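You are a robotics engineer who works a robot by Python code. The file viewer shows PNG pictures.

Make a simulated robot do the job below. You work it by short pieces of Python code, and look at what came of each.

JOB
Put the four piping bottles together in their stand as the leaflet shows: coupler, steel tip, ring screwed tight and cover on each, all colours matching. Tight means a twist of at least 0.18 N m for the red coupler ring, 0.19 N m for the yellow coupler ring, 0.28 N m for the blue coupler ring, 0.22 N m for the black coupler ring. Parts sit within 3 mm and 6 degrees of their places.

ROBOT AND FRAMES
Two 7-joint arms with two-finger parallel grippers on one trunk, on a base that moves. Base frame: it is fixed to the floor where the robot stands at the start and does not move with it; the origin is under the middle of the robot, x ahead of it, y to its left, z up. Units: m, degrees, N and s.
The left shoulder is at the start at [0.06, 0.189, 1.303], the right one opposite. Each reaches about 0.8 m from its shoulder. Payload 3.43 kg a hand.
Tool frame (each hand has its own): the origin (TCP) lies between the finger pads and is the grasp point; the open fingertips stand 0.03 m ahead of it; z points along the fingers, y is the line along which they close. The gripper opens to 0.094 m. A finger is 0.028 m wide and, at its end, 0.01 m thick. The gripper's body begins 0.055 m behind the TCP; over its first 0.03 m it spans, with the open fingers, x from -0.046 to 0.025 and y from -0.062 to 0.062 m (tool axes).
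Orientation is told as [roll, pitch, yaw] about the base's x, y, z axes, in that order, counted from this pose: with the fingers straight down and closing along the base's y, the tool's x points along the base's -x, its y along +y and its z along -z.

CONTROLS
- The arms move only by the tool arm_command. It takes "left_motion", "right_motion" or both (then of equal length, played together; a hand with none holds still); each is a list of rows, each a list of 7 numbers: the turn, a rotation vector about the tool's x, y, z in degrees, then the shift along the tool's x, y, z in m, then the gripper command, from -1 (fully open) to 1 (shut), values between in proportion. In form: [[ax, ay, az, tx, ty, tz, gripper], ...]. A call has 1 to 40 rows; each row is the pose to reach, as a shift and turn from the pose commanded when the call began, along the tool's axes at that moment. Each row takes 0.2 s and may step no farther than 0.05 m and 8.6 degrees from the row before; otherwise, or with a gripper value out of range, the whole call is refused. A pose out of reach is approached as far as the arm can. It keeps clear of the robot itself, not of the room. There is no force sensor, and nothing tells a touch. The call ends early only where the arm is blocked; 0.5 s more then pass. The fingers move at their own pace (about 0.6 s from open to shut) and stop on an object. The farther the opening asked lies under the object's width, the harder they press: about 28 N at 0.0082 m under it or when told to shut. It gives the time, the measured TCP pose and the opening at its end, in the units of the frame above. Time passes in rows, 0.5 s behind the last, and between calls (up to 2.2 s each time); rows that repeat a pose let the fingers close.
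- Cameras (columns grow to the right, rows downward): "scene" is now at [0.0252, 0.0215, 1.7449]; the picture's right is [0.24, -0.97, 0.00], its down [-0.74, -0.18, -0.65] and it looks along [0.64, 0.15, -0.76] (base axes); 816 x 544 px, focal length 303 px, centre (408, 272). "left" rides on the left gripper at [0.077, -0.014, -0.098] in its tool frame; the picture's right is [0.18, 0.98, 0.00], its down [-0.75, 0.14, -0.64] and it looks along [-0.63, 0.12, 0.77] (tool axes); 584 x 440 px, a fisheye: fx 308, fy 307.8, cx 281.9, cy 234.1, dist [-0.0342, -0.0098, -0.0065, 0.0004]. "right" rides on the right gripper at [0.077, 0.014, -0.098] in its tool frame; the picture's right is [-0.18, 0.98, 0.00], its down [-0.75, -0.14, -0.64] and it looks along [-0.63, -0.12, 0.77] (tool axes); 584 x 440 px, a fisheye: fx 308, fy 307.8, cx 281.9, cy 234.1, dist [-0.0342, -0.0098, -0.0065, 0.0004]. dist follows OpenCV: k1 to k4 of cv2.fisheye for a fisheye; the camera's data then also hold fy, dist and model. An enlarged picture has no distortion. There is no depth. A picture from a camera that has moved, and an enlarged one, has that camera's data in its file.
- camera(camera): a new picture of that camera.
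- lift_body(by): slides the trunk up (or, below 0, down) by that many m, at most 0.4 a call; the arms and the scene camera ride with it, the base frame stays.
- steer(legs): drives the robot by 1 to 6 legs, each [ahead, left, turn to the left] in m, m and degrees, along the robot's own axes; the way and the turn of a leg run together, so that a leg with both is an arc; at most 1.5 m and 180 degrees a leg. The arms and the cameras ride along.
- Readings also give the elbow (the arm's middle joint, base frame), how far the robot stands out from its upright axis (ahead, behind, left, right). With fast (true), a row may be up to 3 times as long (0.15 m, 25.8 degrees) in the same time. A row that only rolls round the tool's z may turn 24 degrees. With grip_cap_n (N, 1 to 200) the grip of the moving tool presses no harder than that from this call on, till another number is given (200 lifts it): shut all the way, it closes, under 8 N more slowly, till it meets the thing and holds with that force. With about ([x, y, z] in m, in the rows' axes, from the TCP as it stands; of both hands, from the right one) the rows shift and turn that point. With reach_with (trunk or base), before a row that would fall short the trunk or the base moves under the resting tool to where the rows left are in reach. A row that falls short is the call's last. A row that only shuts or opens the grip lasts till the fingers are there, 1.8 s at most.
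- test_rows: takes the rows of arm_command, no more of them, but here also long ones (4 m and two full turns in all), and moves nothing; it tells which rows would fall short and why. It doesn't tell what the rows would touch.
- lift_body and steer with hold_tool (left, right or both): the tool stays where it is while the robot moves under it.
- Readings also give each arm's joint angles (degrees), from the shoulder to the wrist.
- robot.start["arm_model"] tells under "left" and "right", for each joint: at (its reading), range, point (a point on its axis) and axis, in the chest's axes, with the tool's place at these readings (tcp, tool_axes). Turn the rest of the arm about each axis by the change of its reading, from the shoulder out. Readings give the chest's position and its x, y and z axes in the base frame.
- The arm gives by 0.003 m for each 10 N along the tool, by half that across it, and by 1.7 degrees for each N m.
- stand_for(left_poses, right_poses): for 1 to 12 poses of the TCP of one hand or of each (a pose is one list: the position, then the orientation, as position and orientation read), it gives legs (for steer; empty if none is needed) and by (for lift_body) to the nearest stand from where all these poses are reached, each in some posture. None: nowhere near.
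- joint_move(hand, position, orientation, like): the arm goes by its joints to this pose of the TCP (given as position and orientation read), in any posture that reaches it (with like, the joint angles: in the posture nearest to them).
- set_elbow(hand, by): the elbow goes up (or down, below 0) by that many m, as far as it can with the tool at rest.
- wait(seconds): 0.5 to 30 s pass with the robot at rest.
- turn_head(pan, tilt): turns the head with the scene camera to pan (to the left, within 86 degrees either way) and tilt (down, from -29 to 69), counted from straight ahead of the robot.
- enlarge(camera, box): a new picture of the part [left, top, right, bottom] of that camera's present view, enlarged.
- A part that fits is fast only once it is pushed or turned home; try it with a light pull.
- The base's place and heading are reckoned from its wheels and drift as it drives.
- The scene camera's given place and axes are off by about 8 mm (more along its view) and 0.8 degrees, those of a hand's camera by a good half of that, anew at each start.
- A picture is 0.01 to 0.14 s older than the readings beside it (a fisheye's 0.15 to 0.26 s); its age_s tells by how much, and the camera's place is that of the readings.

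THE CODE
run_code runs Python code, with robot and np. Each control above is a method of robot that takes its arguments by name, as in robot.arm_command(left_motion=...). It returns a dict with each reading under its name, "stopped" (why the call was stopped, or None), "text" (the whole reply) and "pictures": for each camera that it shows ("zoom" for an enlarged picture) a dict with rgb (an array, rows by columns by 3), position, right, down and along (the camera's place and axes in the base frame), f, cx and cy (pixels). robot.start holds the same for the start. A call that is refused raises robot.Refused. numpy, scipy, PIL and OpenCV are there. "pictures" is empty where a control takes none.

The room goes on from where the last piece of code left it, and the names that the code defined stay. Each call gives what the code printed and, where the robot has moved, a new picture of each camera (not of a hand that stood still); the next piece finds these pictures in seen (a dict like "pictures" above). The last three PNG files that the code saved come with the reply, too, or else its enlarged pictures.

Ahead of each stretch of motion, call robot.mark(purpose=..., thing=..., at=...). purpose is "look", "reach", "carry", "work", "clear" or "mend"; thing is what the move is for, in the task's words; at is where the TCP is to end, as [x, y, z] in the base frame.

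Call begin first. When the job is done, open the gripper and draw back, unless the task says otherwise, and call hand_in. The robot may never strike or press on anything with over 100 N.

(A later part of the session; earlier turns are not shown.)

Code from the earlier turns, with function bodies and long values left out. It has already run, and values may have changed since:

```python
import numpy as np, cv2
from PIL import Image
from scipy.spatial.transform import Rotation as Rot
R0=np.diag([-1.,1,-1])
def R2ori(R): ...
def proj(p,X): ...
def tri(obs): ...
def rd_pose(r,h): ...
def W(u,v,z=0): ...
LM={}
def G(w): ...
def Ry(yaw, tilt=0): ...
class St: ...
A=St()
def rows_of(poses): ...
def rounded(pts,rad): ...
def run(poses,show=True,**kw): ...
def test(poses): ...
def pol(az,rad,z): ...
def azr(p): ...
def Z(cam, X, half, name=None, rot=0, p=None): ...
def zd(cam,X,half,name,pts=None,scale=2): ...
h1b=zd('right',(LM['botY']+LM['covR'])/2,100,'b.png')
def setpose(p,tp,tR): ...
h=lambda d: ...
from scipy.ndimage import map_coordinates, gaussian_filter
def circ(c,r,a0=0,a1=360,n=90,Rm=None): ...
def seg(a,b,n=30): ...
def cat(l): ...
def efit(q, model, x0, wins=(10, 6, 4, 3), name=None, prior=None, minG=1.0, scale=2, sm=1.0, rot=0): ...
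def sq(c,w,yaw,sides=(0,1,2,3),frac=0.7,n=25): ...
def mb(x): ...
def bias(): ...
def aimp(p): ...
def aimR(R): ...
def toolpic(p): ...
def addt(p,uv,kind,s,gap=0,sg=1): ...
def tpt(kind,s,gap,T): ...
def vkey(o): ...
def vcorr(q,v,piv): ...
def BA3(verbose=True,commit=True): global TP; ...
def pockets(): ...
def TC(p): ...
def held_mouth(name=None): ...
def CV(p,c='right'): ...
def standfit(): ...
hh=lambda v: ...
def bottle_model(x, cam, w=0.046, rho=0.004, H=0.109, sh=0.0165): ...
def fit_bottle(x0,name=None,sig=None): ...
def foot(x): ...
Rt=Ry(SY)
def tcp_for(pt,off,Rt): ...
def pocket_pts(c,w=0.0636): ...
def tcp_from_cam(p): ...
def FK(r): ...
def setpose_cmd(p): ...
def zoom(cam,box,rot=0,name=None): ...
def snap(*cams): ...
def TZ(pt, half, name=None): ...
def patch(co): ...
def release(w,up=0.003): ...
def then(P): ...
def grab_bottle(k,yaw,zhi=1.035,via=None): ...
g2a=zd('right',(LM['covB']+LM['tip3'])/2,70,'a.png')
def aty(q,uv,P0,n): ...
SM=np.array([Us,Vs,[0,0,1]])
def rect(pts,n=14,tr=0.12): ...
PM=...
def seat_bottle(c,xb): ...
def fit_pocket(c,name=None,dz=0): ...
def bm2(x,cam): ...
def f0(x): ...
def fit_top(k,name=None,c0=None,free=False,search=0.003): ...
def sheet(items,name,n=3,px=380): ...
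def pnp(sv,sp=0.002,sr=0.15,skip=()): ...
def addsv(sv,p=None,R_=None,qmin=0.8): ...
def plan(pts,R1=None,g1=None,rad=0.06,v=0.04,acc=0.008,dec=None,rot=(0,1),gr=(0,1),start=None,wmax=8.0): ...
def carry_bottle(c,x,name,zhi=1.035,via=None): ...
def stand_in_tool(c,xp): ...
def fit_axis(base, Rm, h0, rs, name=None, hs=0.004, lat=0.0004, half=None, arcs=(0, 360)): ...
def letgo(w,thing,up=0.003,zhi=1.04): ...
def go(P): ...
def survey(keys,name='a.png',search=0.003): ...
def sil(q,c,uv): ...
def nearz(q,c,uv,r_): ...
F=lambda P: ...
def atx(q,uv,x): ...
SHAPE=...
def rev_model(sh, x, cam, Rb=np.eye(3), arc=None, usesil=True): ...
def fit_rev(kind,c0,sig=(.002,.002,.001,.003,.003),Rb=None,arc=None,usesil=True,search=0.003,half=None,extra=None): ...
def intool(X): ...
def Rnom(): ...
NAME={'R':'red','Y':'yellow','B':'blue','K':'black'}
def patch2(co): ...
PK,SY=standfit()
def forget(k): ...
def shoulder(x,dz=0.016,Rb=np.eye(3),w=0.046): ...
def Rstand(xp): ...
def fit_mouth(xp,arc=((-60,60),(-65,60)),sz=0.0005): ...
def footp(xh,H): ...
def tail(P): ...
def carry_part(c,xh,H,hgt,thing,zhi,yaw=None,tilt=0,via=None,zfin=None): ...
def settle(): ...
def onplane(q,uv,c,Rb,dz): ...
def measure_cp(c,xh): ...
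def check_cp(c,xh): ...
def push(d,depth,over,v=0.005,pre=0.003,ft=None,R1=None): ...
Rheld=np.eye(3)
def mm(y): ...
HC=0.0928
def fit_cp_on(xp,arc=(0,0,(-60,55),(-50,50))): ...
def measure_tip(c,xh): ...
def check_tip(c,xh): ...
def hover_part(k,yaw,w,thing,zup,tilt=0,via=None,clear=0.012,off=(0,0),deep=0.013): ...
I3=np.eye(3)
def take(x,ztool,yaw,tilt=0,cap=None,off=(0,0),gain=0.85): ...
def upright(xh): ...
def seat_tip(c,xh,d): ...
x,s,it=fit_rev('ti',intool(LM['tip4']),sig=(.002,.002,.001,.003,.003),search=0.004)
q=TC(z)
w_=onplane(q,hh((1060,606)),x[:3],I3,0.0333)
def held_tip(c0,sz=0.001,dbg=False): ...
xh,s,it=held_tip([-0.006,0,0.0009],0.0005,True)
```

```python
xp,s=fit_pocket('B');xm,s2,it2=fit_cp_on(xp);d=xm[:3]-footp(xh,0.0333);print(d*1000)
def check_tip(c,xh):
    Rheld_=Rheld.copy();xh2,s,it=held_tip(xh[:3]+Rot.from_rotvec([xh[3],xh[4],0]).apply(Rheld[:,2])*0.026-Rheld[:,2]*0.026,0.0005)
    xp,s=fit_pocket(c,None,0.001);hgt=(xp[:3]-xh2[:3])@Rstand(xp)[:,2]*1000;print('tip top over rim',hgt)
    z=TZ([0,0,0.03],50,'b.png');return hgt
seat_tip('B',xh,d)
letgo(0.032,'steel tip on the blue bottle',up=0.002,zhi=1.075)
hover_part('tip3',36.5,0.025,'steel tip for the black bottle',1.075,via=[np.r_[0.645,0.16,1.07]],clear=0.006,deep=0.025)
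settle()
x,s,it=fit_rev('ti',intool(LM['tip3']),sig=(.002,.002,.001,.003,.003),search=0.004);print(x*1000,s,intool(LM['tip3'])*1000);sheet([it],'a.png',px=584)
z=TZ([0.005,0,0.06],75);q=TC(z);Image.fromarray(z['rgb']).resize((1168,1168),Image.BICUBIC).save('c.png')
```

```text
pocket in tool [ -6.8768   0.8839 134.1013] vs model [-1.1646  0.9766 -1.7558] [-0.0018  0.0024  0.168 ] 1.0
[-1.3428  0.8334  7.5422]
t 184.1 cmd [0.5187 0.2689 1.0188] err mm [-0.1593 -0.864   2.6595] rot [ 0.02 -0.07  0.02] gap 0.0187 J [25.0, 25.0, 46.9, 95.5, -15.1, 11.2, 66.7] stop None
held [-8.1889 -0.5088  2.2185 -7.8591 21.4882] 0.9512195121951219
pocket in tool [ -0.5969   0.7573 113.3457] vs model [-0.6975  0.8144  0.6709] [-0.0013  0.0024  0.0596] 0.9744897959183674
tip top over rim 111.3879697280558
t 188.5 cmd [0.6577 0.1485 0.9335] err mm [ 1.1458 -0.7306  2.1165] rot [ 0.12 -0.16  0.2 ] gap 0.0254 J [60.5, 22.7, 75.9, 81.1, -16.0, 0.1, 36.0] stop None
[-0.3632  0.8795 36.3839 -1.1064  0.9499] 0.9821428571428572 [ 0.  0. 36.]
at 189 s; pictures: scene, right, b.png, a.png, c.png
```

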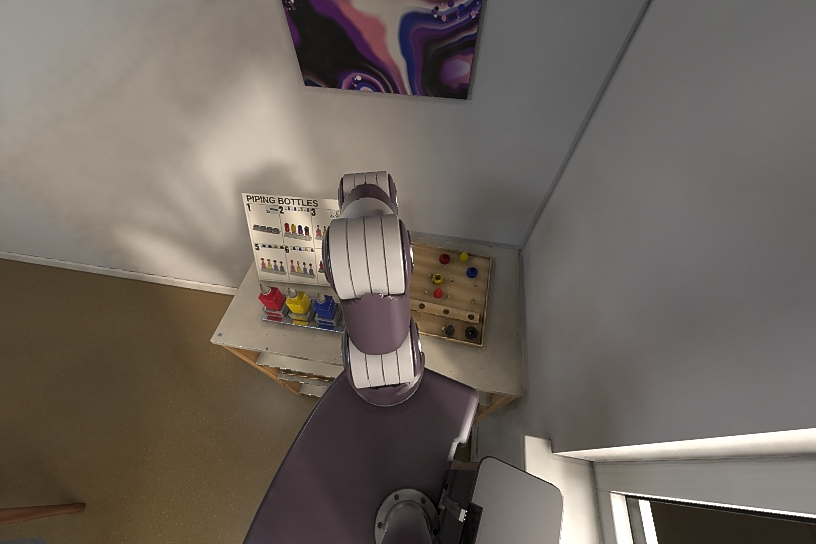

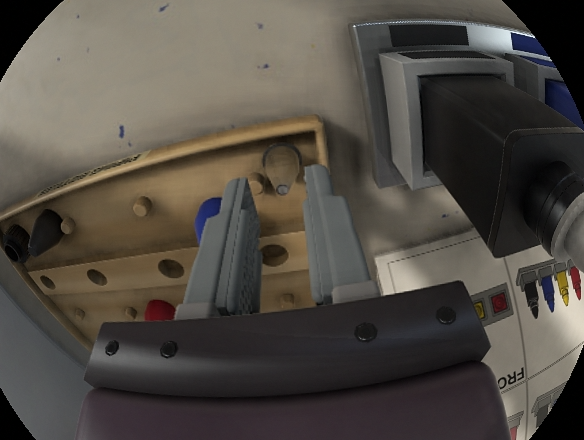

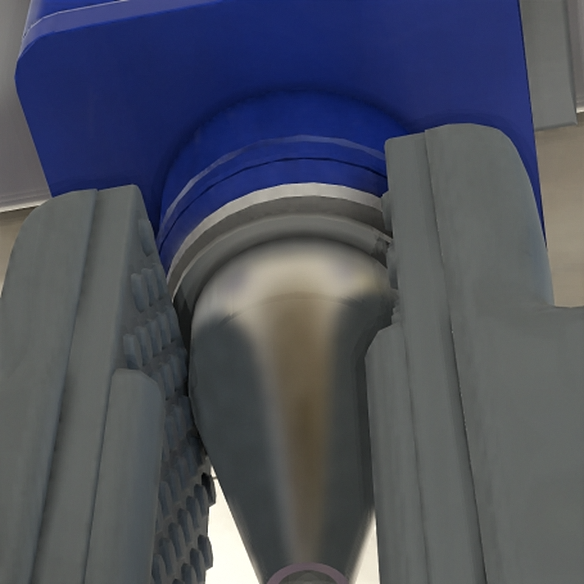

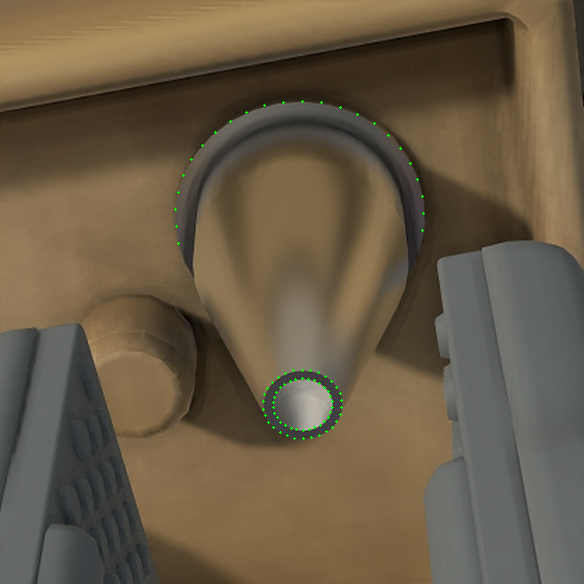

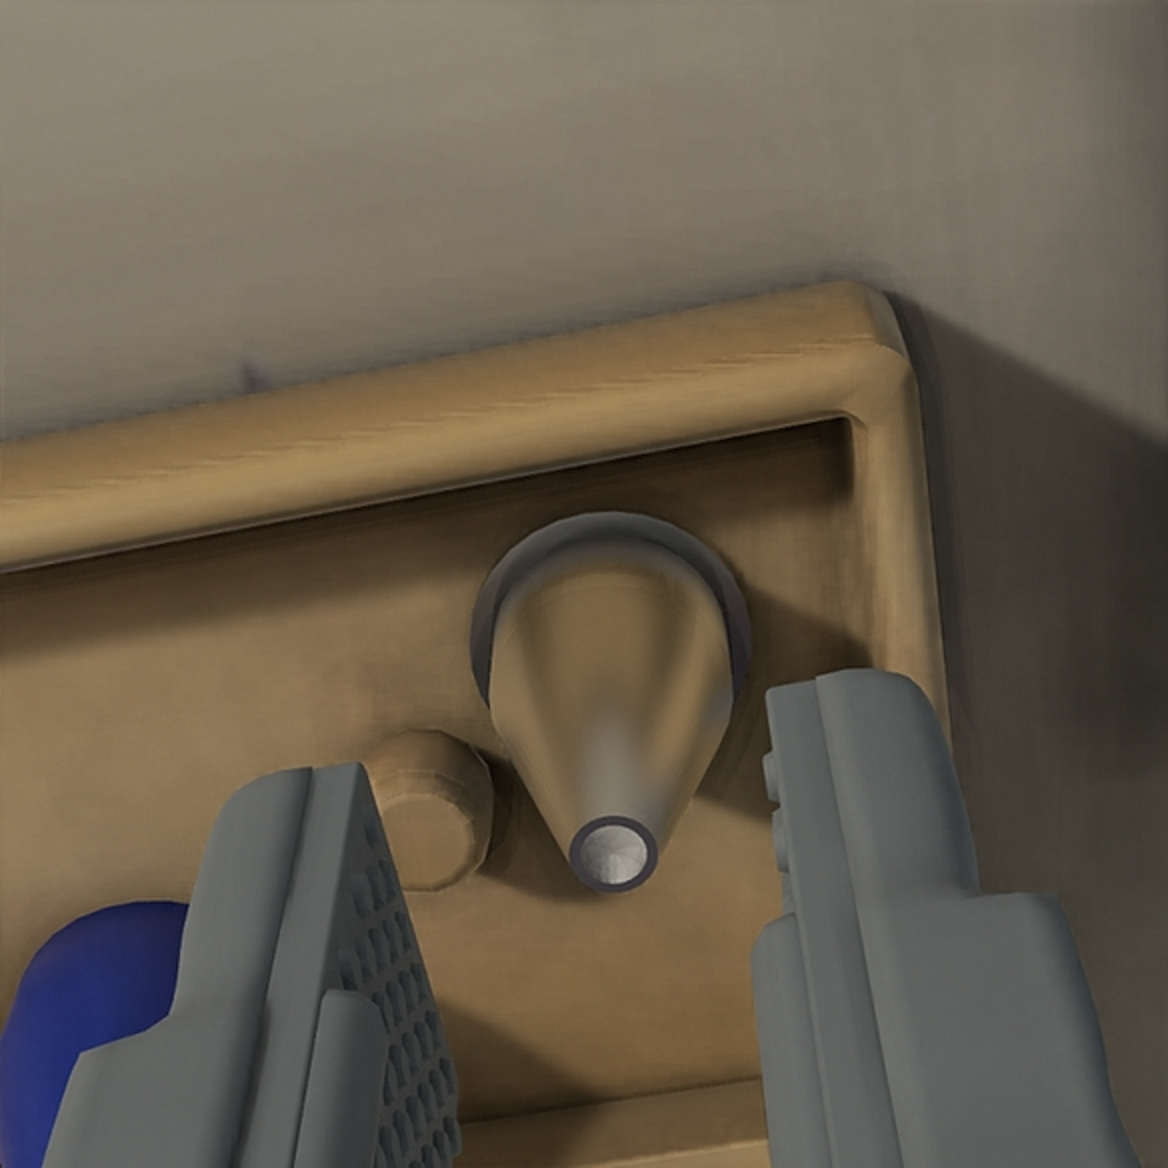

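```python
for dz in(0.024,0.026,0.028):print('peg top',dz,onplane(q,hh((425,840)),x[:3],I3,dz),'near edge of top',onplane(q,hh((425,792)),x[:3],I3,dz),'right edge',onplane(q,hh((474,845)),x[:3],I3,dz))
print('peg foot near',onplane(q,hh((425,731)),x[:3],I3,0.0333),'peg right silhouette',[onplane(q,hh((493,805)),x[:3],I3,dz) for dz in(0.028,0.0333)])
for dz in(0.020,0.022,0.024):print('front rim inner',dz,onplane(q,hh((600,464)),x[:3],I3,dz),'corner',onplane(q,hh((848,416)),x[:3],I3,dz),'left outer',onplane(q,hh((935,570)),x[:3],I3,dz))
print('left wall foot',onplane(q,hh((852,490)),x[:3],I3,0.0333),'front outer foot',onplane(q,hh((600,328)),x[:3],I3,0.040))
print(tri([(CV(h1b),hh((629,792))),(CV(g2a),hh((248,892)))]),LM['tip3'])
```

```text
peg top 0.024 [ -9.7 -17.8  24. ] near edge of top [ -5.3 -16.7  24. ] right edge [-11.  -13.8  24. ]
peg top 0.026 [-10.9 -18.2  26. ] near edge of top [ -6.4 -17.1  26. ] right edge [-12.1 -14.2  26. ]
peg top 0.028 [-12.  -18.6  28. ] near edge of top [ -7.4 -17.4  28. ] right edge [-13.3 -14.6  28. ]
peg foot near [ -4.5 -17.   33.3] peg right silhouette [array([ -9.8, -12.1,  28. ]), array([-12.7, -12.9,  33.3])]
front rim inner 0.02 [20.5  3.1 20. ] corner [20.5 21.2 20. ] left outer [ 7.7 26.2 20. ]
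front rim inner 0.022 [19.8  3.  22. ] corner [19.8 21.3 22. ] left outer [ 6.8 26.4 22. ]
front rim inner 0.024 [19.   2.8 24. ] corner [19.  21.4 24. ] left outer [ 5.9 26.6 24. ]
left wall foot [ 9.6 21.5 33.3] front outer foot [23.7  3.8 40. ]
(array([0.6773, 0.1394, 0.8712]), [0.9, 0.9]) [0.6577 0.1485 0.8975]
at 189 s; pictures: none, as the robot has not moved
```

```python
R1=Ry(36.5);top=A.p+A.R@x[:3];tg=top-R1@[0,0.0005,0.0063]
P=plan([np.r_[tg[:2],A.p[2]-0.005],tg],R1,G(0.022),v=0.006,acc=0.003,dec=0.002,rad=0.003,rot=(0,0.4),gr=(0,0.01));P+=[(P[-1][0],P[-1][1],1.0)]
print(test(P));run(P,grip_cap_n=20);snap()
xh,s,it=held_tip([0,0,0.0057]);sheet([it],'a.png',px=584)
```

```text
every row is in reach
t 192.1 cmd [0.6577 0.1491 0.9034] err mm [ 1.4796 -0.3517  0.9004] rot [0.16 0.12 0.2 ] gap 0.0184 J [60.7, 28.9, 78.2, 73.6, -15.9, -0.9, 35.6] stop None
held [ -2.4597  -0.3132   7.9691 -10.1728  24.4935] 0.6951219512195123
at 192 s; pictures: scene, right, a.png
```

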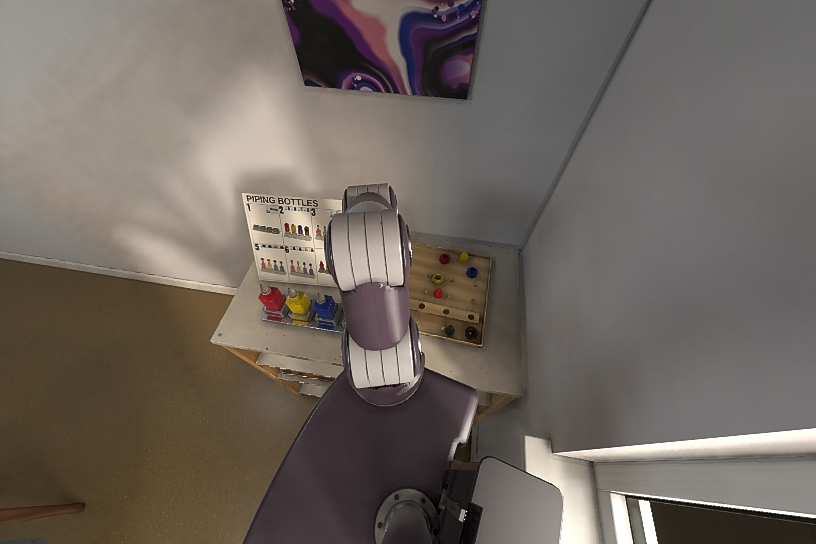

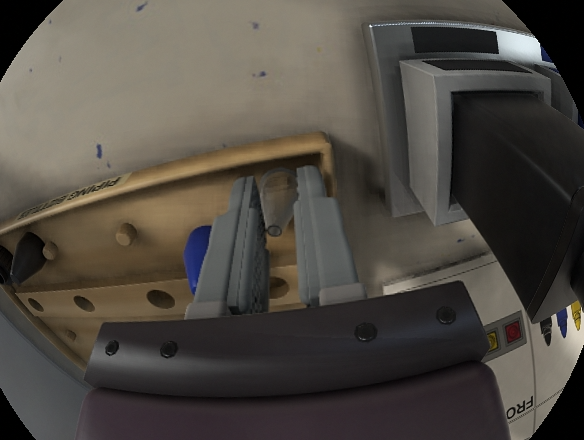

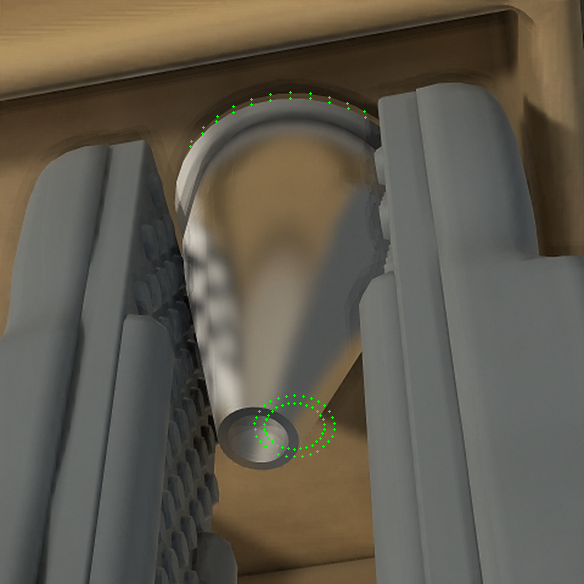

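```python
SHAPE['tt']=dict(circ=[(0.0032,0,180),(0.0024,0,180)],sil=[],H=0.004)
def held_tip(c0,sz=0.001,dbg=False,Rb0=None):
    Rb0=Rheld if Rb0 is None else Rb0
    xt,s,_=fit_rev('tt',c0,sig=(.01,.01,.0001,.05,.05),Rb=Rb0,search=0.005,half=36)
    res=[]
    for tx in(0,-0.05,0.05,-0.1,-0.15):
      for ty in(0,0.05,-0.05,0.1):
        Rb=Rot.from_rotvec([tx,ty,0]).as_matrix()@Rheld
        if abs((xt[:3]+Rb[:,2]*0.024)[1])>0.0012: continue
        xh,s,it=fit_rev('th',xt[:3],sig=(.002,.002,sz,.1,.1),Rb=Rb,arc=[None,None,(-55,38),(-55,38)],search=0.0003);xh[3]+=tx;xh[4]+=ty
        q=it[0];im=gaussian_filter(q['rgb'].astype(float),(1,1,0));gm=np.sqrt((np.gradient(im,axis=0)**2+np.gradient(im,axis=1)**2).sum(-1))
        u=proj(q,it[1]);e=np.sqrt(map_coordinates(gm,[u[:,1],u[:,0]],order=1,mode='nearest')).mean()
        res.append((e*s,xh,s,it))
        if dbg:print(tx,ty,xh*1000,round(s,2),round(e,2))
    _,xh,s,it=max(res,key=lambda r_:r_[0])
    print('held',xh*1000,s);return xh,s,it
xh,s,it=held_tip([0,0,0.0065],0.0005,True);sheet([it],'a.png',px=584);print(footp(xh,0.0333)*1000)
```

```text
-0.1 0 [ -1.1836  -3.0497   5.536  -89.8305  -1.978 ] 0.82 4.02
-0.1 0.05 [  -0.3639   -2.8686    4.4826 -114.2917   14.1831] 0.96 4.54
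-0.1 -0.05 [  -2.3051   -3.293     6.9547 -102.442   -44.8766] 0.9 3.95
-0.1 0.1 [   0.8712   -2.5968    2.9021 -111.8143   48.0264] 0.92 3.49
-0.15 0 [  -0.7848   -2.9606    5.016  -146.1422   -7.6894] 0.84 3.79
-0.15 0.05 [  -0.2918   -2.833     4.3412 -114.8188   13.506 ] 0.96 4.37
-0.15 -0.05 [  -1.9846   -3.2318    6.5546 -135.4861  -46.6075] 0.89 3.85
-0.15 0.1 [   0.8349   -2.6127    2.974  -118.6176   45.7515] 0.9 3.45
held [  -0.3639   -2.8686    4.4826 -114.2917   14.1831] 0.9573170731707317
[ 0.1074  0.9289 37.562 ]
at 192 s; pictures: a.png
```

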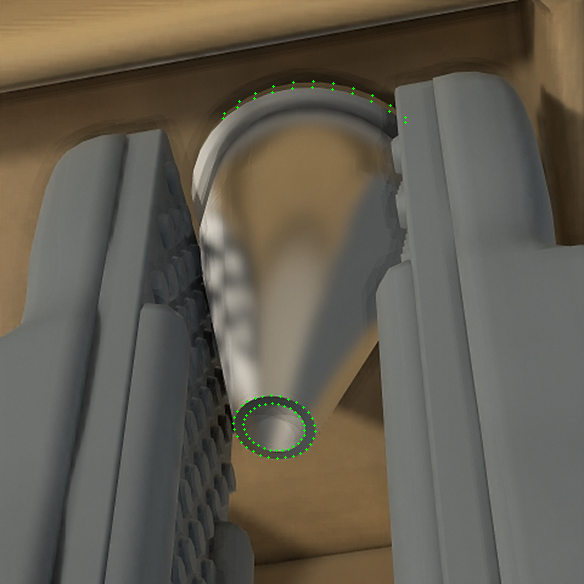

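```python
Rt_=Rot.from_rotvec([xh[3],xh[4],0]).as_matrix();R1=Ry(SY)@Rt_.T;ft=footp(xh,0.0333)
t1=tcp_for(PK['K']+[0,0,HC+0.010],ft,R1)
robot.mark(purpose='carry',thing='steel tip onto the black bottle',at=[float(t1[0]),float(t1[1]),float(t1[2]-0.024)])
go(tail(plan([np.r_[A.p[:2],1.068],np.r_[t1[:2],1.068],t1],R1,rad=[0.04,0.02],v=0.03,rot=(0.5,0.9))))
settle()
xh,s0,it=held_tip(xh[:3],0.0005)
xp,s=fit_pocket('K');xm,s2,it2=fit_cp_on(xp);print('coupler',xm*1000,s2,'vs pocket axis',Rstand(xp).T@(xm[:3]-xp[:3])*1000);sheet([it,it2],'a.png',px=584)
d=xm[:3]-footp(xh,0.0333);print('offset',SM@A.R@d*1000)
```

```text
t 195.8 cmd [0.5766 0.2096 1.0466] err mm [ 1.2182 -0.7831  0.4221] rot [ 0.24 -0.05 -0.  ] gap 0.0184 J [35.0, 16.8, 47.7, 105.2, -21.1, 14.8, 62.6] stop None
held [  -0.237    -2.7372    4.3612 -111.6713   12.6761] 0.9451219512195121
pocket in tool [  1.6271  12.6176 137.74  ] vs model [ 0.0649 -0.0346 -1.941 ] [-0.0007  0.0037 -0.1108] 0.9795918367346939
coupler [-0.1955  2.5364 45.5553 -0.0008  0.0038] 0.9827586206896551 vs pocket axis [ -0.484    0.4967 -92.7496]
offset [-0.629   0.4953 -8.2233]
at 196 s; pictures: scene, right, a.png
```

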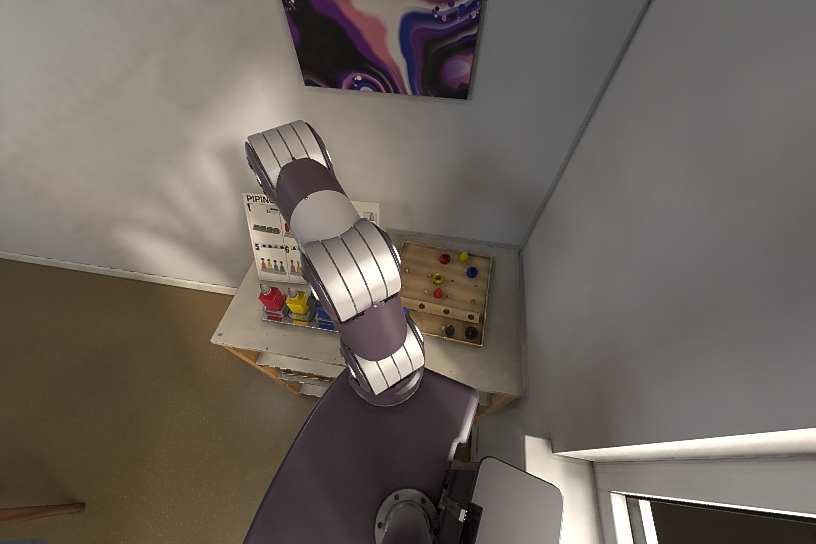

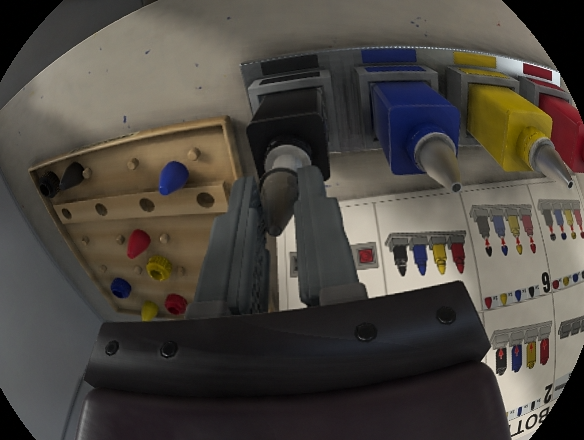

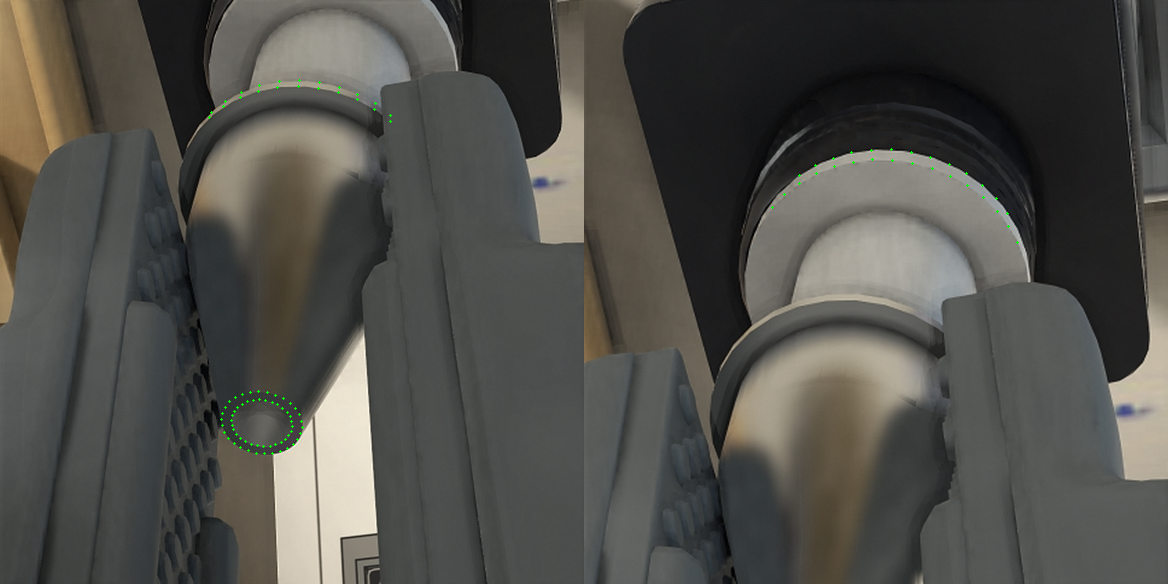

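```python
import inspect
print(xh, d, A.p, R2ori(A.R), A.g, A.gap)
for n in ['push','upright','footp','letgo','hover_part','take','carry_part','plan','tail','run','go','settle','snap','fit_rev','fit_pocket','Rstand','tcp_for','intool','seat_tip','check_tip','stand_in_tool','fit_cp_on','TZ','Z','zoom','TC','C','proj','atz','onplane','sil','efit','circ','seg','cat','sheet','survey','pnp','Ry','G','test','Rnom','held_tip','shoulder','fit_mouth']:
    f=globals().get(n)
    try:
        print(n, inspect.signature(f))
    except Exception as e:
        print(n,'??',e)
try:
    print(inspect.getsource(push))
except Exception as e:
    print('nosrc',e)
print(SHAPE)
```

```text
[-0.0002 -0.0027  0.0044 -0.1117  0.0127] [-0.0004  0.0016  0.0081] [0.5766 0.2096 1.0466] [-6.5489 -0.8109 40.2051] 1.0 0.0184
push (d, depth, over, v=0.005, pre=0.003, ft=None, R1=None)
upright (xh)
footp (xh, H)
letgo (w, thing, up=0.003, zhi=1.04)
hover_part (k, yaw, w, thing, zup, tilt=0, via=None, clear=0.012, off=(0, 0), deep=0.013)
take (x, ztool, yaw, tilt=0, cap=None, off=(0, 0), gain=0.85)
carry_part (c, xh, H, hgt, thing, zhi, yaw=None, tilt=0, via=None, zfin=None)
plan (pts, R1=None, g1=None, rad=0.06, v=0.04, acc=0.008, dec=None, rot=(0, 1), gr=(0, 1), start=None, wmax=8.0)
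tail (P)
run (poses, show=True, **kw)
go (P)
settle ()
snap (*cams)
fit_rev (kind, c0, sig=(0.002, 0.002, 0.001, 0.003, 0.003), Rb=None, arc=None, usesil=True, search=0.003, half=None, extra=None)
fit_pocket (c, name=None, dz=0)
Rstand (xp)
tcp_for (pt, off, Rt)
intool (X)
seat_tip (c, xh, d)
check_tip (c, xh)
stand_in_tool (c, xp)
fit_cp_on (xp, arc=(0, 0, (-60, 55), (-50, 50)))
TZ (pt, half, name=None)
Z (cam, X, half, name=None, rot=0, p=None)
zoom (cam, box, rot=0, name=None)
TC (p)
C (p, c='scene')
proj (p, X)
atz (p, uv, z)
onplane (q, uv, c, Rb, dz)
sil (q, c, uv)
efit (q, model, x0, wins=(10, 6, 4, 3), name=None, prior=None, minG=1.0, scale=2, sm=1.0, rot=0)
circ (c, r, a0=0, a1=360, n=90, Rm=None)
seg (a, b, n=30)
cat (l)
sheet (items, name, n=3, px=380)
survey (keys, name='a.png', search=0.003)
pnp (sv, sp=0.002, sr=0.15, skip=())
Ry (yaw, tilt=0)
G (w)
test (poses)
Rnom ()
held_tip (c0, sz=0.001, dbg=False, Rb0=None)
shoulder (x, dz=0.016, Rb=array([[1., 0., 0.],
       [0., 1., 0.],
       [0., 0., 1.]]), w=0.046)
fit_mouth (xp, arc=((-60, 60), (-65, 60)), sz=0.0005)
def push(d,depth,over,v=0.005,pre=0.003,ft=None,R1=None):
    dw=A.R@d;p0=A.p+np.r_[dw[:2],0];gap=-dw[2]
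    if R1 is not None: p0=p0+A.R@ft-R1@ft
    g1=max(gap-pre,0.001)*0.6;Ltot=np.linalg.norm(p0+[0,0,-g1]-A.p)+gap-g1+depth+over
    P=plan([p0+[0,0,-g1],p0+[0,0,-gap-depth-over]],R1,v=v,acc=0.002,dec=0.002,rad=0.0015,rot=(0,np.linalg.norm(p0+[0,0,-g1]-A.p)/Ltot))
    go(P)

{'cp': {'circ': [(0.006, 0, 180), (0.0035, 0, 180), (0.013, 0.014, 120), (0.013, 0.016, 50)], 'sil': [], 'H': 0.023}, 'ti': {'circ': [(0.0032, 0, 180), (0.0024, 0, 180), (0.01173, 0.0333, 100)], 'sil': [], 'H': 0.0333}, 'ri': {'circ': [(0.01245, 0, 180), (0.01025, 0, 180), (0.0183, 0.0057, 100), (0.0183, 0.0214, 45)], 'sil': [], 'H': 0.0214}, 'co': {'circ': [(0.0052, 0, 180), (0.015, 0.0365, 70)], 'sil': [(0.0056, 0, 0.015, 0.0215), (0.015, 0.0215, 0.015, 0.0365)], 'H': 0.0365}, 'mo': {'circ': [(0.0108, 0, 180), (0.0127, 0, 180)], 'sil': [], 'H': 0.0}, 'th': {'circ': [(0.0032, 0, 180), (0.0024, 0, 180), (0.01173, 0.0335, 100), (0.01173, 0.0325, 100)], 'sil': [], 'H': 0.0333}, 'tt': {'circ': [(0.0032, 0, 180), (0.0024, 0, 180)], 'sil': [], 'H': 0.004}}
at 196 s; pictures: none, as the robot has not moved
```

```python
robot.mark(purpose='carry',thing='steel tip onto the black bottle coupler',at=[float(A.p[0]),float(A.p[1]),float(A.p[2]-0.0237)])
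push(d*[0.9,0.9,1],0.014,0.0015,v=0.005,ft=footp(xh,0.0333),R1=upright(xh))
try:
    print(check_tip('K',xh))
except Exception as e: print('fit',e); TZ([0,0,0.03],50,'b.png')
```

```text
t 198.0 cmd [0.5766 0.2102 1.0229] err mm [ 0.7738 -0.64    3.8281] rot [ 0.24 -0.05 -0.  ] gap 0.0184 J [35.1, 19.6, 50.9, 101.1, -24.4, 12.9, 66.0] stop None
held [ -1.9602  -3.0246   6.3014 -99.107  -21.0736] 0.8963414634146342
pocket in tool [  2.6452   9.655  116.466 ] vs model [0.9606 0.177  0.2864] [-0.0011  0.0042 -0.1015] 0.9948979591836735
tip top over rim 110.94676698457215
110.94676698457215
at 198 s; pictures: scene, right, b.png
```

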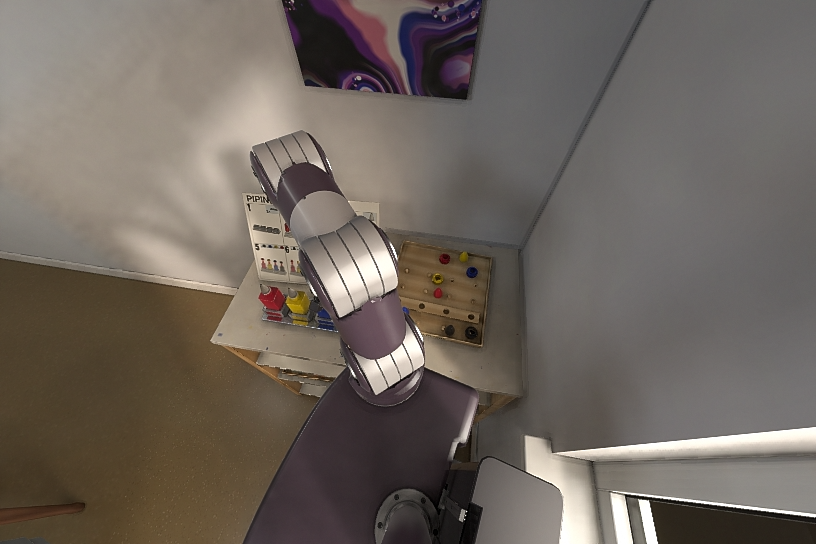

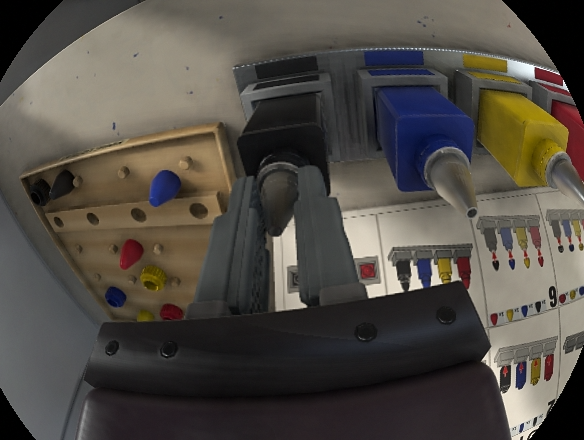

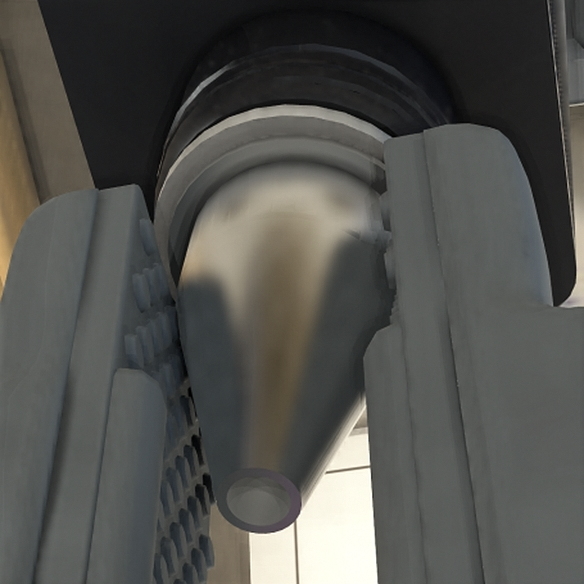

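```python
letgo(0.032,'steel tip on the black bottle',up=0.002,zhi=1.075)
print(NAME)
hover_part('ringR',36.5,0.056,'red coupler ring',1.075,via=[W(0.39,0.70,1.075)],clear=0.012,deep=0.018)
settle()
c0=intool(LM['ringR']);print(c0)
z=TZ(c0+[0,0,0.01],70,'a.png')
```

```text
{'R': 'red', 'Y': 'yellow', 'B': 'blue', 'K': 'black'}
t 203.4 cmd [0.9569 0.1958 0.9278] err mm [ 0.4513 -0.4642  0.699 ] rot [-0.06  0.08  0.  ] gap 0.0556 J [86.7, 75.4, 14.9, 51.8, 0.0, 38.0, -6.1] stop None
[ 0.    -0.     0.042]
at 204 s; pictures: scene, right, a.png
```

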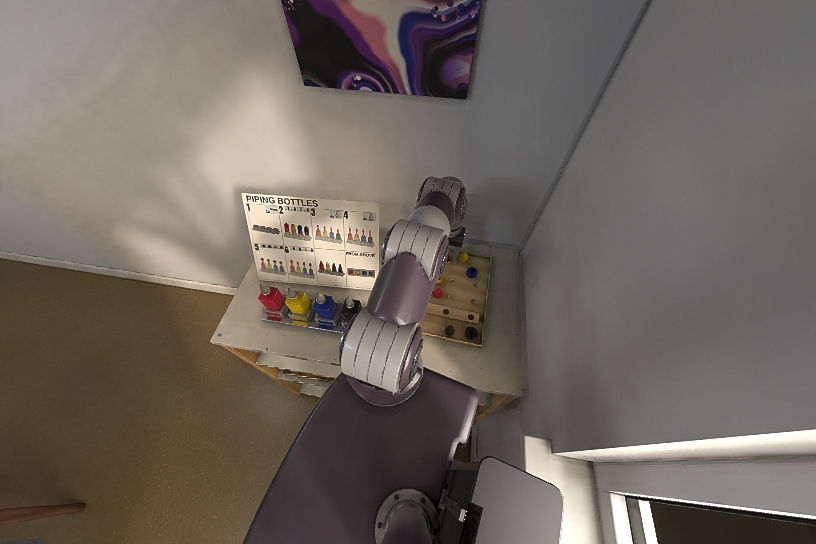

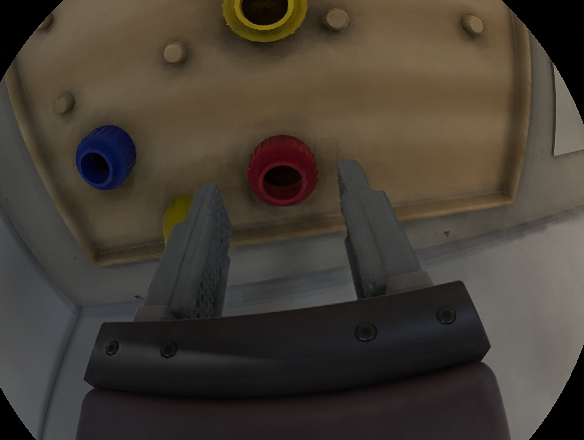

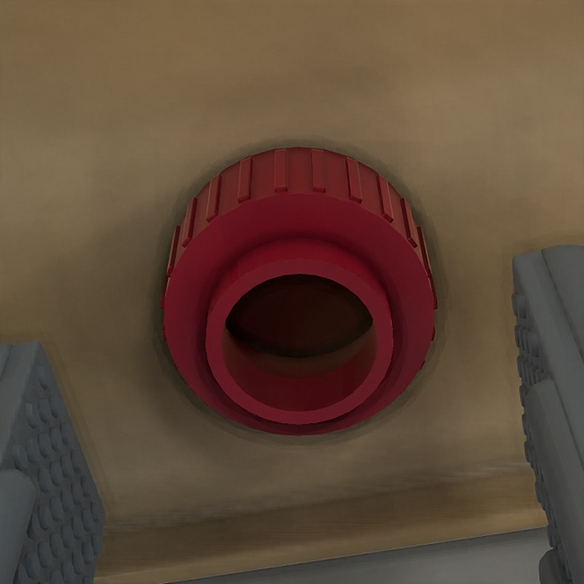

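```python
x,s,it=fit_rev('ri',c0,sig=(.003,.003,.002,.01,.01))
print(x*1000,s, A.p+A.R@x[:3])
sheet([it],'a.png',n=1,px=584)
z=zoom('right',[205,0,325,90],0,'b.png')
z=TZ(intool(LM['ringB'])+[0,0,0.01],50,'c.png')
```

```text
[ 0.6719  1.1459 41.104  -1.2251  7.9507] 0.942652329749104 [0.9557 0.1963 0.8867]
at 204 s; pictures: a.png, b.png, c.png
```

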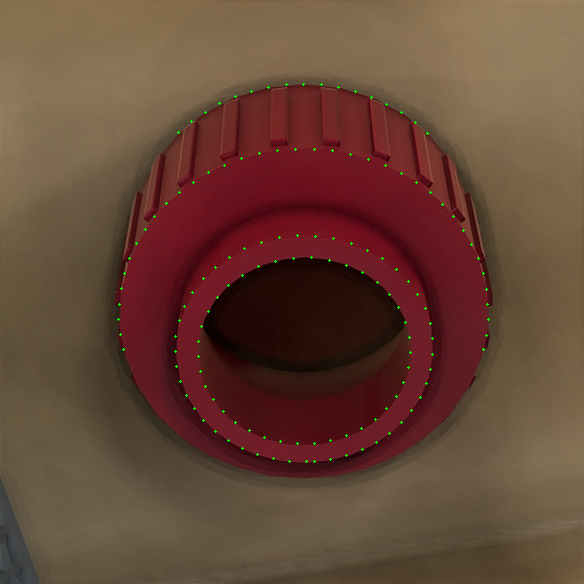

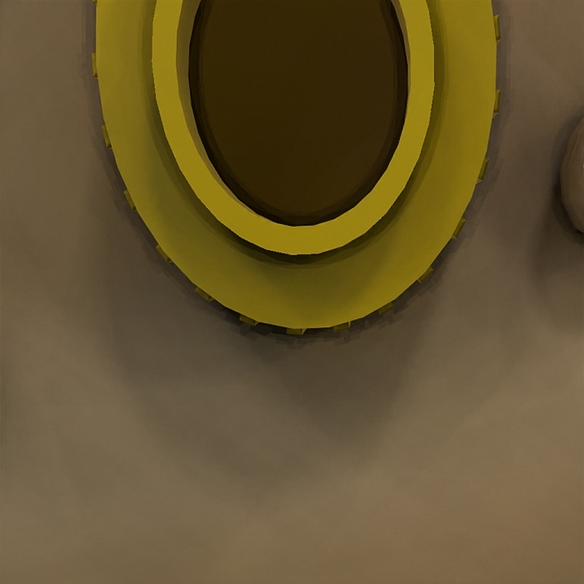

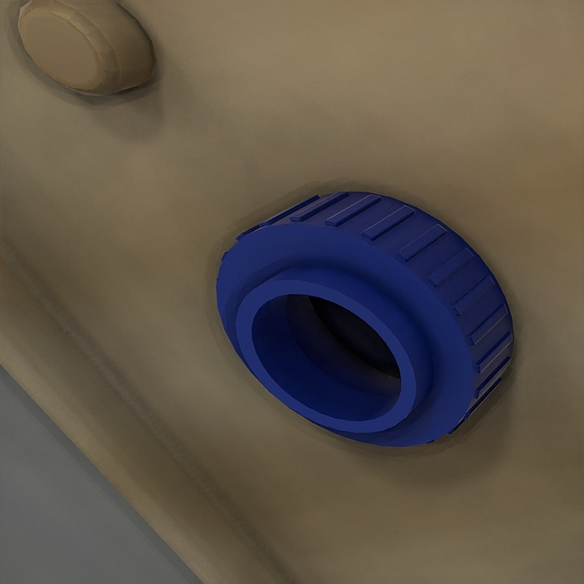

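```python
E=[]
for p_,R_,g_,r_,_ in A.log[-45:]:
    mp,mR=rd_pose(r_,'right');E.append(Rot.from_matrix(mR@R_.T).as_rotvec(degrees=True))
E=np.array(E);print(E[:,2].round(2),E.std(0))
take(x,0.013,36.5,cap=14)
xh,s,it=fit_rev('ri',np.array([0,0,0.013]),sig=(.003,.003,.002,.02,.02),arc=[None,None,(-60,40),(-45,30)])
print(xh*1000,s);sheet([it],'a.png',n=1,px=584)
print(A.r['text'])
```

```text
[-0.1   0.25  0.05  0.05  0.1   0.3   0.04  0.04  0.04  0.2   0.2  -0.16 -0.16 -0.16  0.2   0.2  -0.06  0.04 -0.06  0.11  0.11 -0.06 -0.04 -0.05  0.1   0.1
  0.14  0.14  0.14  0.3   0.1   0.14  0.14  0.14  0.2   0.1   0.04  0.02  0.02  0.2   0.2  -0.   -0.   -0.    0.  ] [0.1635 0.1249 0.114 ]
t 206.5 cmd [0.9559 0.1962 0.8997] err mm [0.2898 0.4926 0.003 ] rot [-0.08 -0.06  0.  ] gap 0.0367 J [86.5, 80.9, 13.9, 47.7, -0.2, 37.4, -5.8] stop None
[-0.5309  0.1886 11.9663 -1.5316 12.0342] 0.9574468085106383
clock: 206.5
left_position: [-0.1368, 0.0918, 1.1104]
left_orientation: [0.0, 0.2, 117.1]
left_finger_gap: 0.0941
left_joint angles: [17.8, 39.5, 19.3, 80.3, 0.1, 41.0, -17.9]
left_elbow: [0.0023, -0.0558, 1.4997]
right_position: [0.9562, 0.1967, 0.8997]
right_orientation: [-0.1, 0.0, 36.5]
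right_finger_gap: 0.0367
right_joint angles: [86.5, 80.9, 13.9, 47.7, -0.2, 37.4, -5.8]
right_elbow: [0.79, 0.0984, 1.3008]
right joints allow a turn about the tool's z of: [170.0, -160.0]
trunk travel left (down, up): [-0.897, 0.093]
robot x, y, heading: [0.3797, -0.2016, 117.0]
stands out: [0.548, 0.256, 0.389, 0.741]
chest position: [0.382, -0.2001, 1.3213]
chest axes: [[-0.4558, 0.8901, -0.0009], [-0.8901, -0.4558, 0.0013], [0.0007, 0.0014, 1.0]]
head pan, tilt: [-66.9, 58.0]
at 207 s; pictures: scene, right, a.png
```

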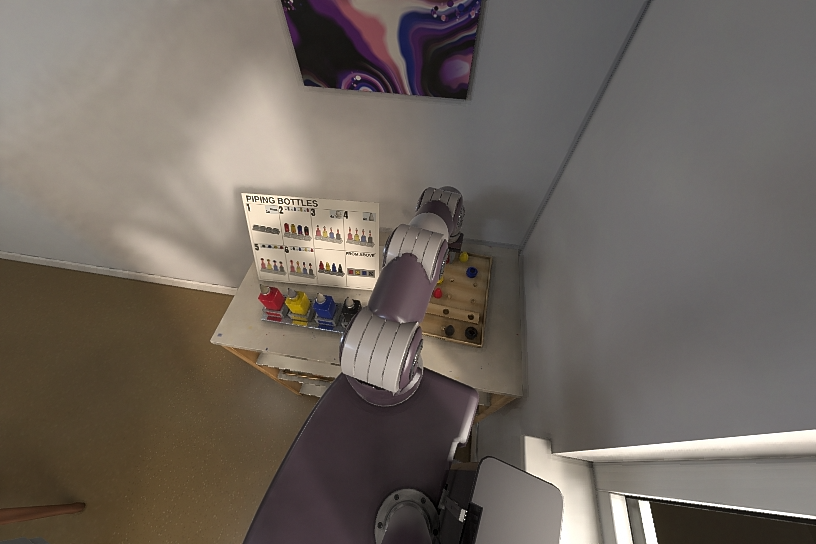

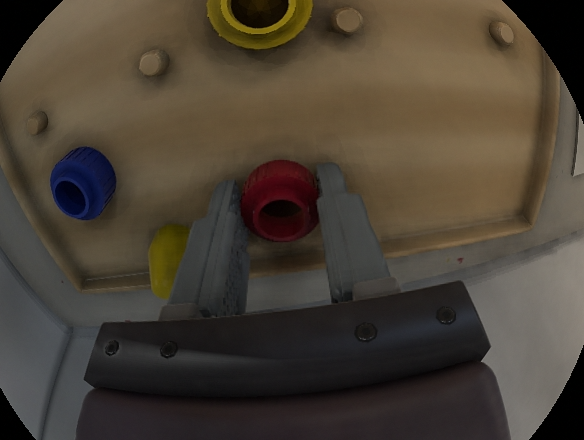

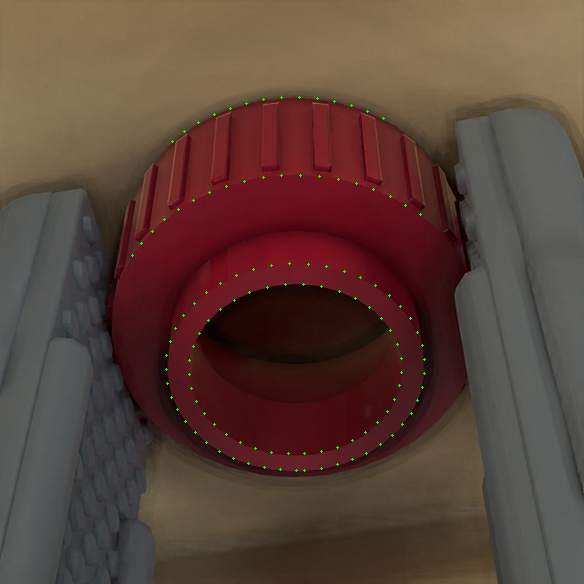

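```python
import matplotlib
print(PM[0].shape, SM)
P_=PM[0];T_=PM[1]
# list segments
br=[0]+[i for i in range(1,len(P_)) if np.linalg.norm(T_[i]-T_[i-1])>1e-6 or np.linalg.norm(np.cross(P_[i]-P_[i-1],T_[i]))>1e-6]+[len(P_)]
for a,b in zip(br[:-1],br[1:]): print((P_[a]*1000).round(1),(P_[b-1]*1000).round(1),b-a)
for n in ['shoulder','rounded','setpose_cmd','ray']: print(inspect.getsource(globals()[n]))
```

```text
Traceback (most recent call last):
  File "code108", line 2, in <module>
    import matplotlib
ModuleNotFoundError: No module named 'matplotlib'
at 207 s; pictures: none, as the robot has not moved
```

```python
print(PM[0].shape, SM)
P_=PM[0];T_=PM[1]
br=[0]+[i for i in range(1,len(P_)) if np.linalg.norm(T_[i]-T_[i-1])>1e-6 or np.linalg.norm(np.cross(P_[i]-P_[i-1],T_[i]))>1e-6]+[len(P_)]
for a,b in zip(br[:-1],br[1:]): print((P_[a]*1000).round(1),(P_[b-1]*1000).round(1),b-a)
```

```text
(196, 3) [[ 0.6445 -0.7646  0.    ]
 [ 0.7646  0.6445  0.    ]
 [ 0.      0.      1.    ]]
[ 18.2 -46.7 -32.2] [-18.2 -46.7 -32.2] 28
[-24.  -45.3 -32.2] [-24.  -36.1 -32.2] 14
[-18.2 -34.7 -32.2] [ 18.2 -34.7 -32.2] 28
[ 24.  -36.1 -32.2] [ 24.  -45.3 -32.2] 14
[ 18.2 -32.1 -26. ] [-18.2 -32.1 -26. ] 28
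[-24.  -32.1 -23.5] [-24.  -32.1  -7.7] 14
[-18.2 -32.1  -5.2] [ 18.2 -32.1  -5.2] 28
[ 24.  -32.1  -7.7] [ 24.  -32.1 -23.5] 14
[ 31.8 -30.    0. ] [ 31.8 -15.    0. ] 14
[-31.8 -30.    0. ] [-31.8 -15.    0. ] 14
at 207 s; pictures: none, as the robot has not moved
```

```python
def plany(pts,y0,y1,t0=0,t1=0,g1=None,rad=0.06,v=0.04,acc=0.008,dec=0.005,s0=0.02,s1=0.008,gr=(0,1),wmax=8.3,az=36.5):
    # position path with the yaw running from y0 to y1 (any size) between s0 after the start and s1 before the end
    g1=A.g if g1 is None else g1
    c=rounded([A.p]+list(pts),rad);s=np.r_[0,np.cumsum(np.linalg.norm(np.diff(c,axis=0),axis=1))];L=s[-1]
    for n in range(2,200):
        k=np.arange(n);st=np.minimum(np.minimum((k+0.7)*acc,(n-k-0.3)*dec),v)
        if st.sum()<L: continue
        fr=np.cumsum(st)/st.sum();on=((fr*L-st/st.sum()*L)>=s0-1e-9)&((L-fr*L)>=s1-1e-9);m=on.sum()
        if m<1: continue
        j=np.arange(m);ws=np.minimum(np.minimum((j+1)/2.5,(m-j)/3.),1);wv=np.zeros(n);wv[on]=ws/ws.sum()
        if wv.max()*np.hypot(y1-y0,t1-t0)<=wmax: break
    w=np.cumsum(wv);gw=np.clip((fr-gr[0])/(gr[1]-gr[0]),0,1)
    return [(np.array([np.interp(f*L,s,c[:,j]) for j in range(3)]),Rt(y0+(y1-y0)*a,t0+(t1-t0)*a,az),A.g+(g1-A.g)*b) for f,a,b in zip(fr,w,gw)]
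def Rt(yaw,tilt=0,az=36.5):  # fingers lean towards the azimuth az by tilt
    return Rot.from_rotvec(np.radians(tilt)*np.array([np.sin(np.radians(az)),-np.cos(np.radians(az)),0])).as_matrix()@Ry(yaw)
print(np.abs(Rt(36.5,5)-Ry(36.5,5)).max())
HRI=0.0214
YW=262.
xh[3:]=0
ft=footp(xh,HRI);t1=tcp_for(PK['R']+[0,0,0.119],ft,Ry(YW));print(t1)
P=tail(plany([np.r_[A.p[:2],A.p[2]+0.08],W(0.39,0.66,1.085),np.r_[t1[:2],1.085],t1],36.5,YW,rad=[0.03,0.09,0.02]))
print(len(P));print(test(P))
```

```text
1.1102230246251565e-16
[0.4148 0.4024 1.0587]
37
right hand would fall short: row 26, 27, 28, 29, 30, 31, 32, 33, 34, 35, 36, 37 (row 26: joint 7 at its end (1 is at the shoulder); short by 0.006 m and 57.0 degrees; another posture of the arm reaches the last pose; with reach_with the robot looks for a place from which the rows are in reach)
at 207 s; pictures: scene
```

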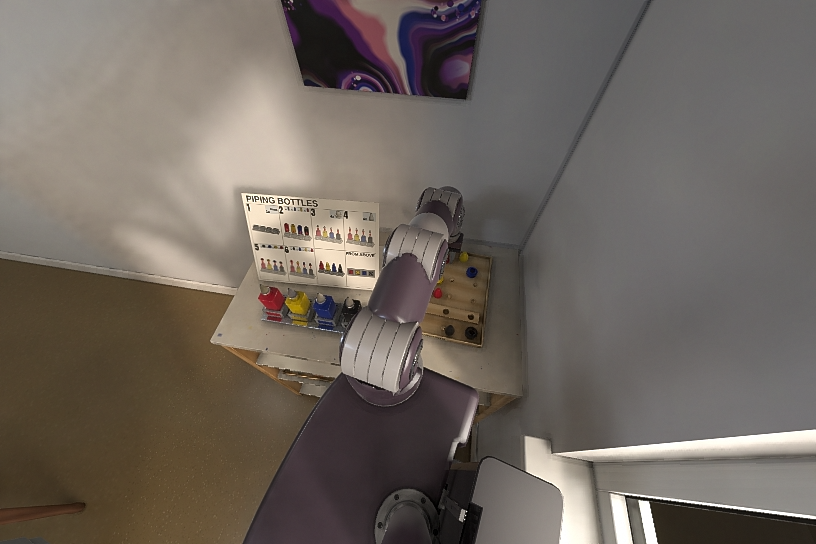

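```python
r=robot.test_rows(right_motion=rows_of(P[:24]));print({k:v for k,v in r.items() if k!='pictures'})
yw=lambda R:(np.degrees(np.arctan2(*( (R@R0.T)[[1,0],0]))))
for i in (15,20,23,24,25,26,27,30):
    p=P[i][0];print(i+1,p,round(yw(P[i][1]),1),round(np.degrees(np.arctan2(p[1]+0.062,p[0]-0.5225)),1))
for Y in (200,210,220,230,240,250):
    P2=tail(plany([np.r_[A.p[:2],A.p[2]+0.08],W(0.39,0.66,1.085),np.r_[t1[:2],1.085],t1],36.5,Y,rad=[0.03,0.09,0.02]))
    print(Y,len(P2),test(P2)[:150])
```

```text
{'stopped': None, 'text': 'every row is in reach', 'every row is in reach': ''}
16 [0.6983 0.1782 1.0846] 137.6 53.8
21 [0.5931 0.2609 1.085 ] 179.1 77.7
24 [0.5302 0.3108 1.085 ] -156.0 88.8
25 [0.5092 0.3275 1.085 ] -147.7 92.0
26 [0.4882 0.3441 1.085 ] -139.5 94.8
27 [0.468  0.3601 1.085 ] -131.2 97.4
28 [0.4505 0.3741 1.085 ] -122.9 99.4
31 [0.4164 0.4011 1.0755] -100.8 102.9
200 30 every row is in reach
210 31 every row is in reach
220 32 right hand would fall short: row 26, 27, 28, 29, 30, 31, 32 (row 26: joint 7 at its end (1 is at the shoulder); short by 0.004 m and 71.0 degrees; ano
230 34 right hand would fall short: row 27, 28, 29, 30, 31, 32, 33, 34 (row 27: joint 7 at its end (1 is at the shoulder); short by 0.004 m and 66.0 degrees;
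240 35 right hand would fall short: row 27, 28, 29, 30, 31, 32, 33, 34, 35 (row 27: joint 7 at its end (1 is at the shoulder); short by 0.005 m and 62.0 degr
250 36 right hand would fall short: row 26, 27, 28, 29, 30, 31, 32, 33, 34, 35, 36 (row 26: joint 7 at its end (1 is at the shoulder); short by 0.006 m and 6
at 207 s; pictures: scene
```

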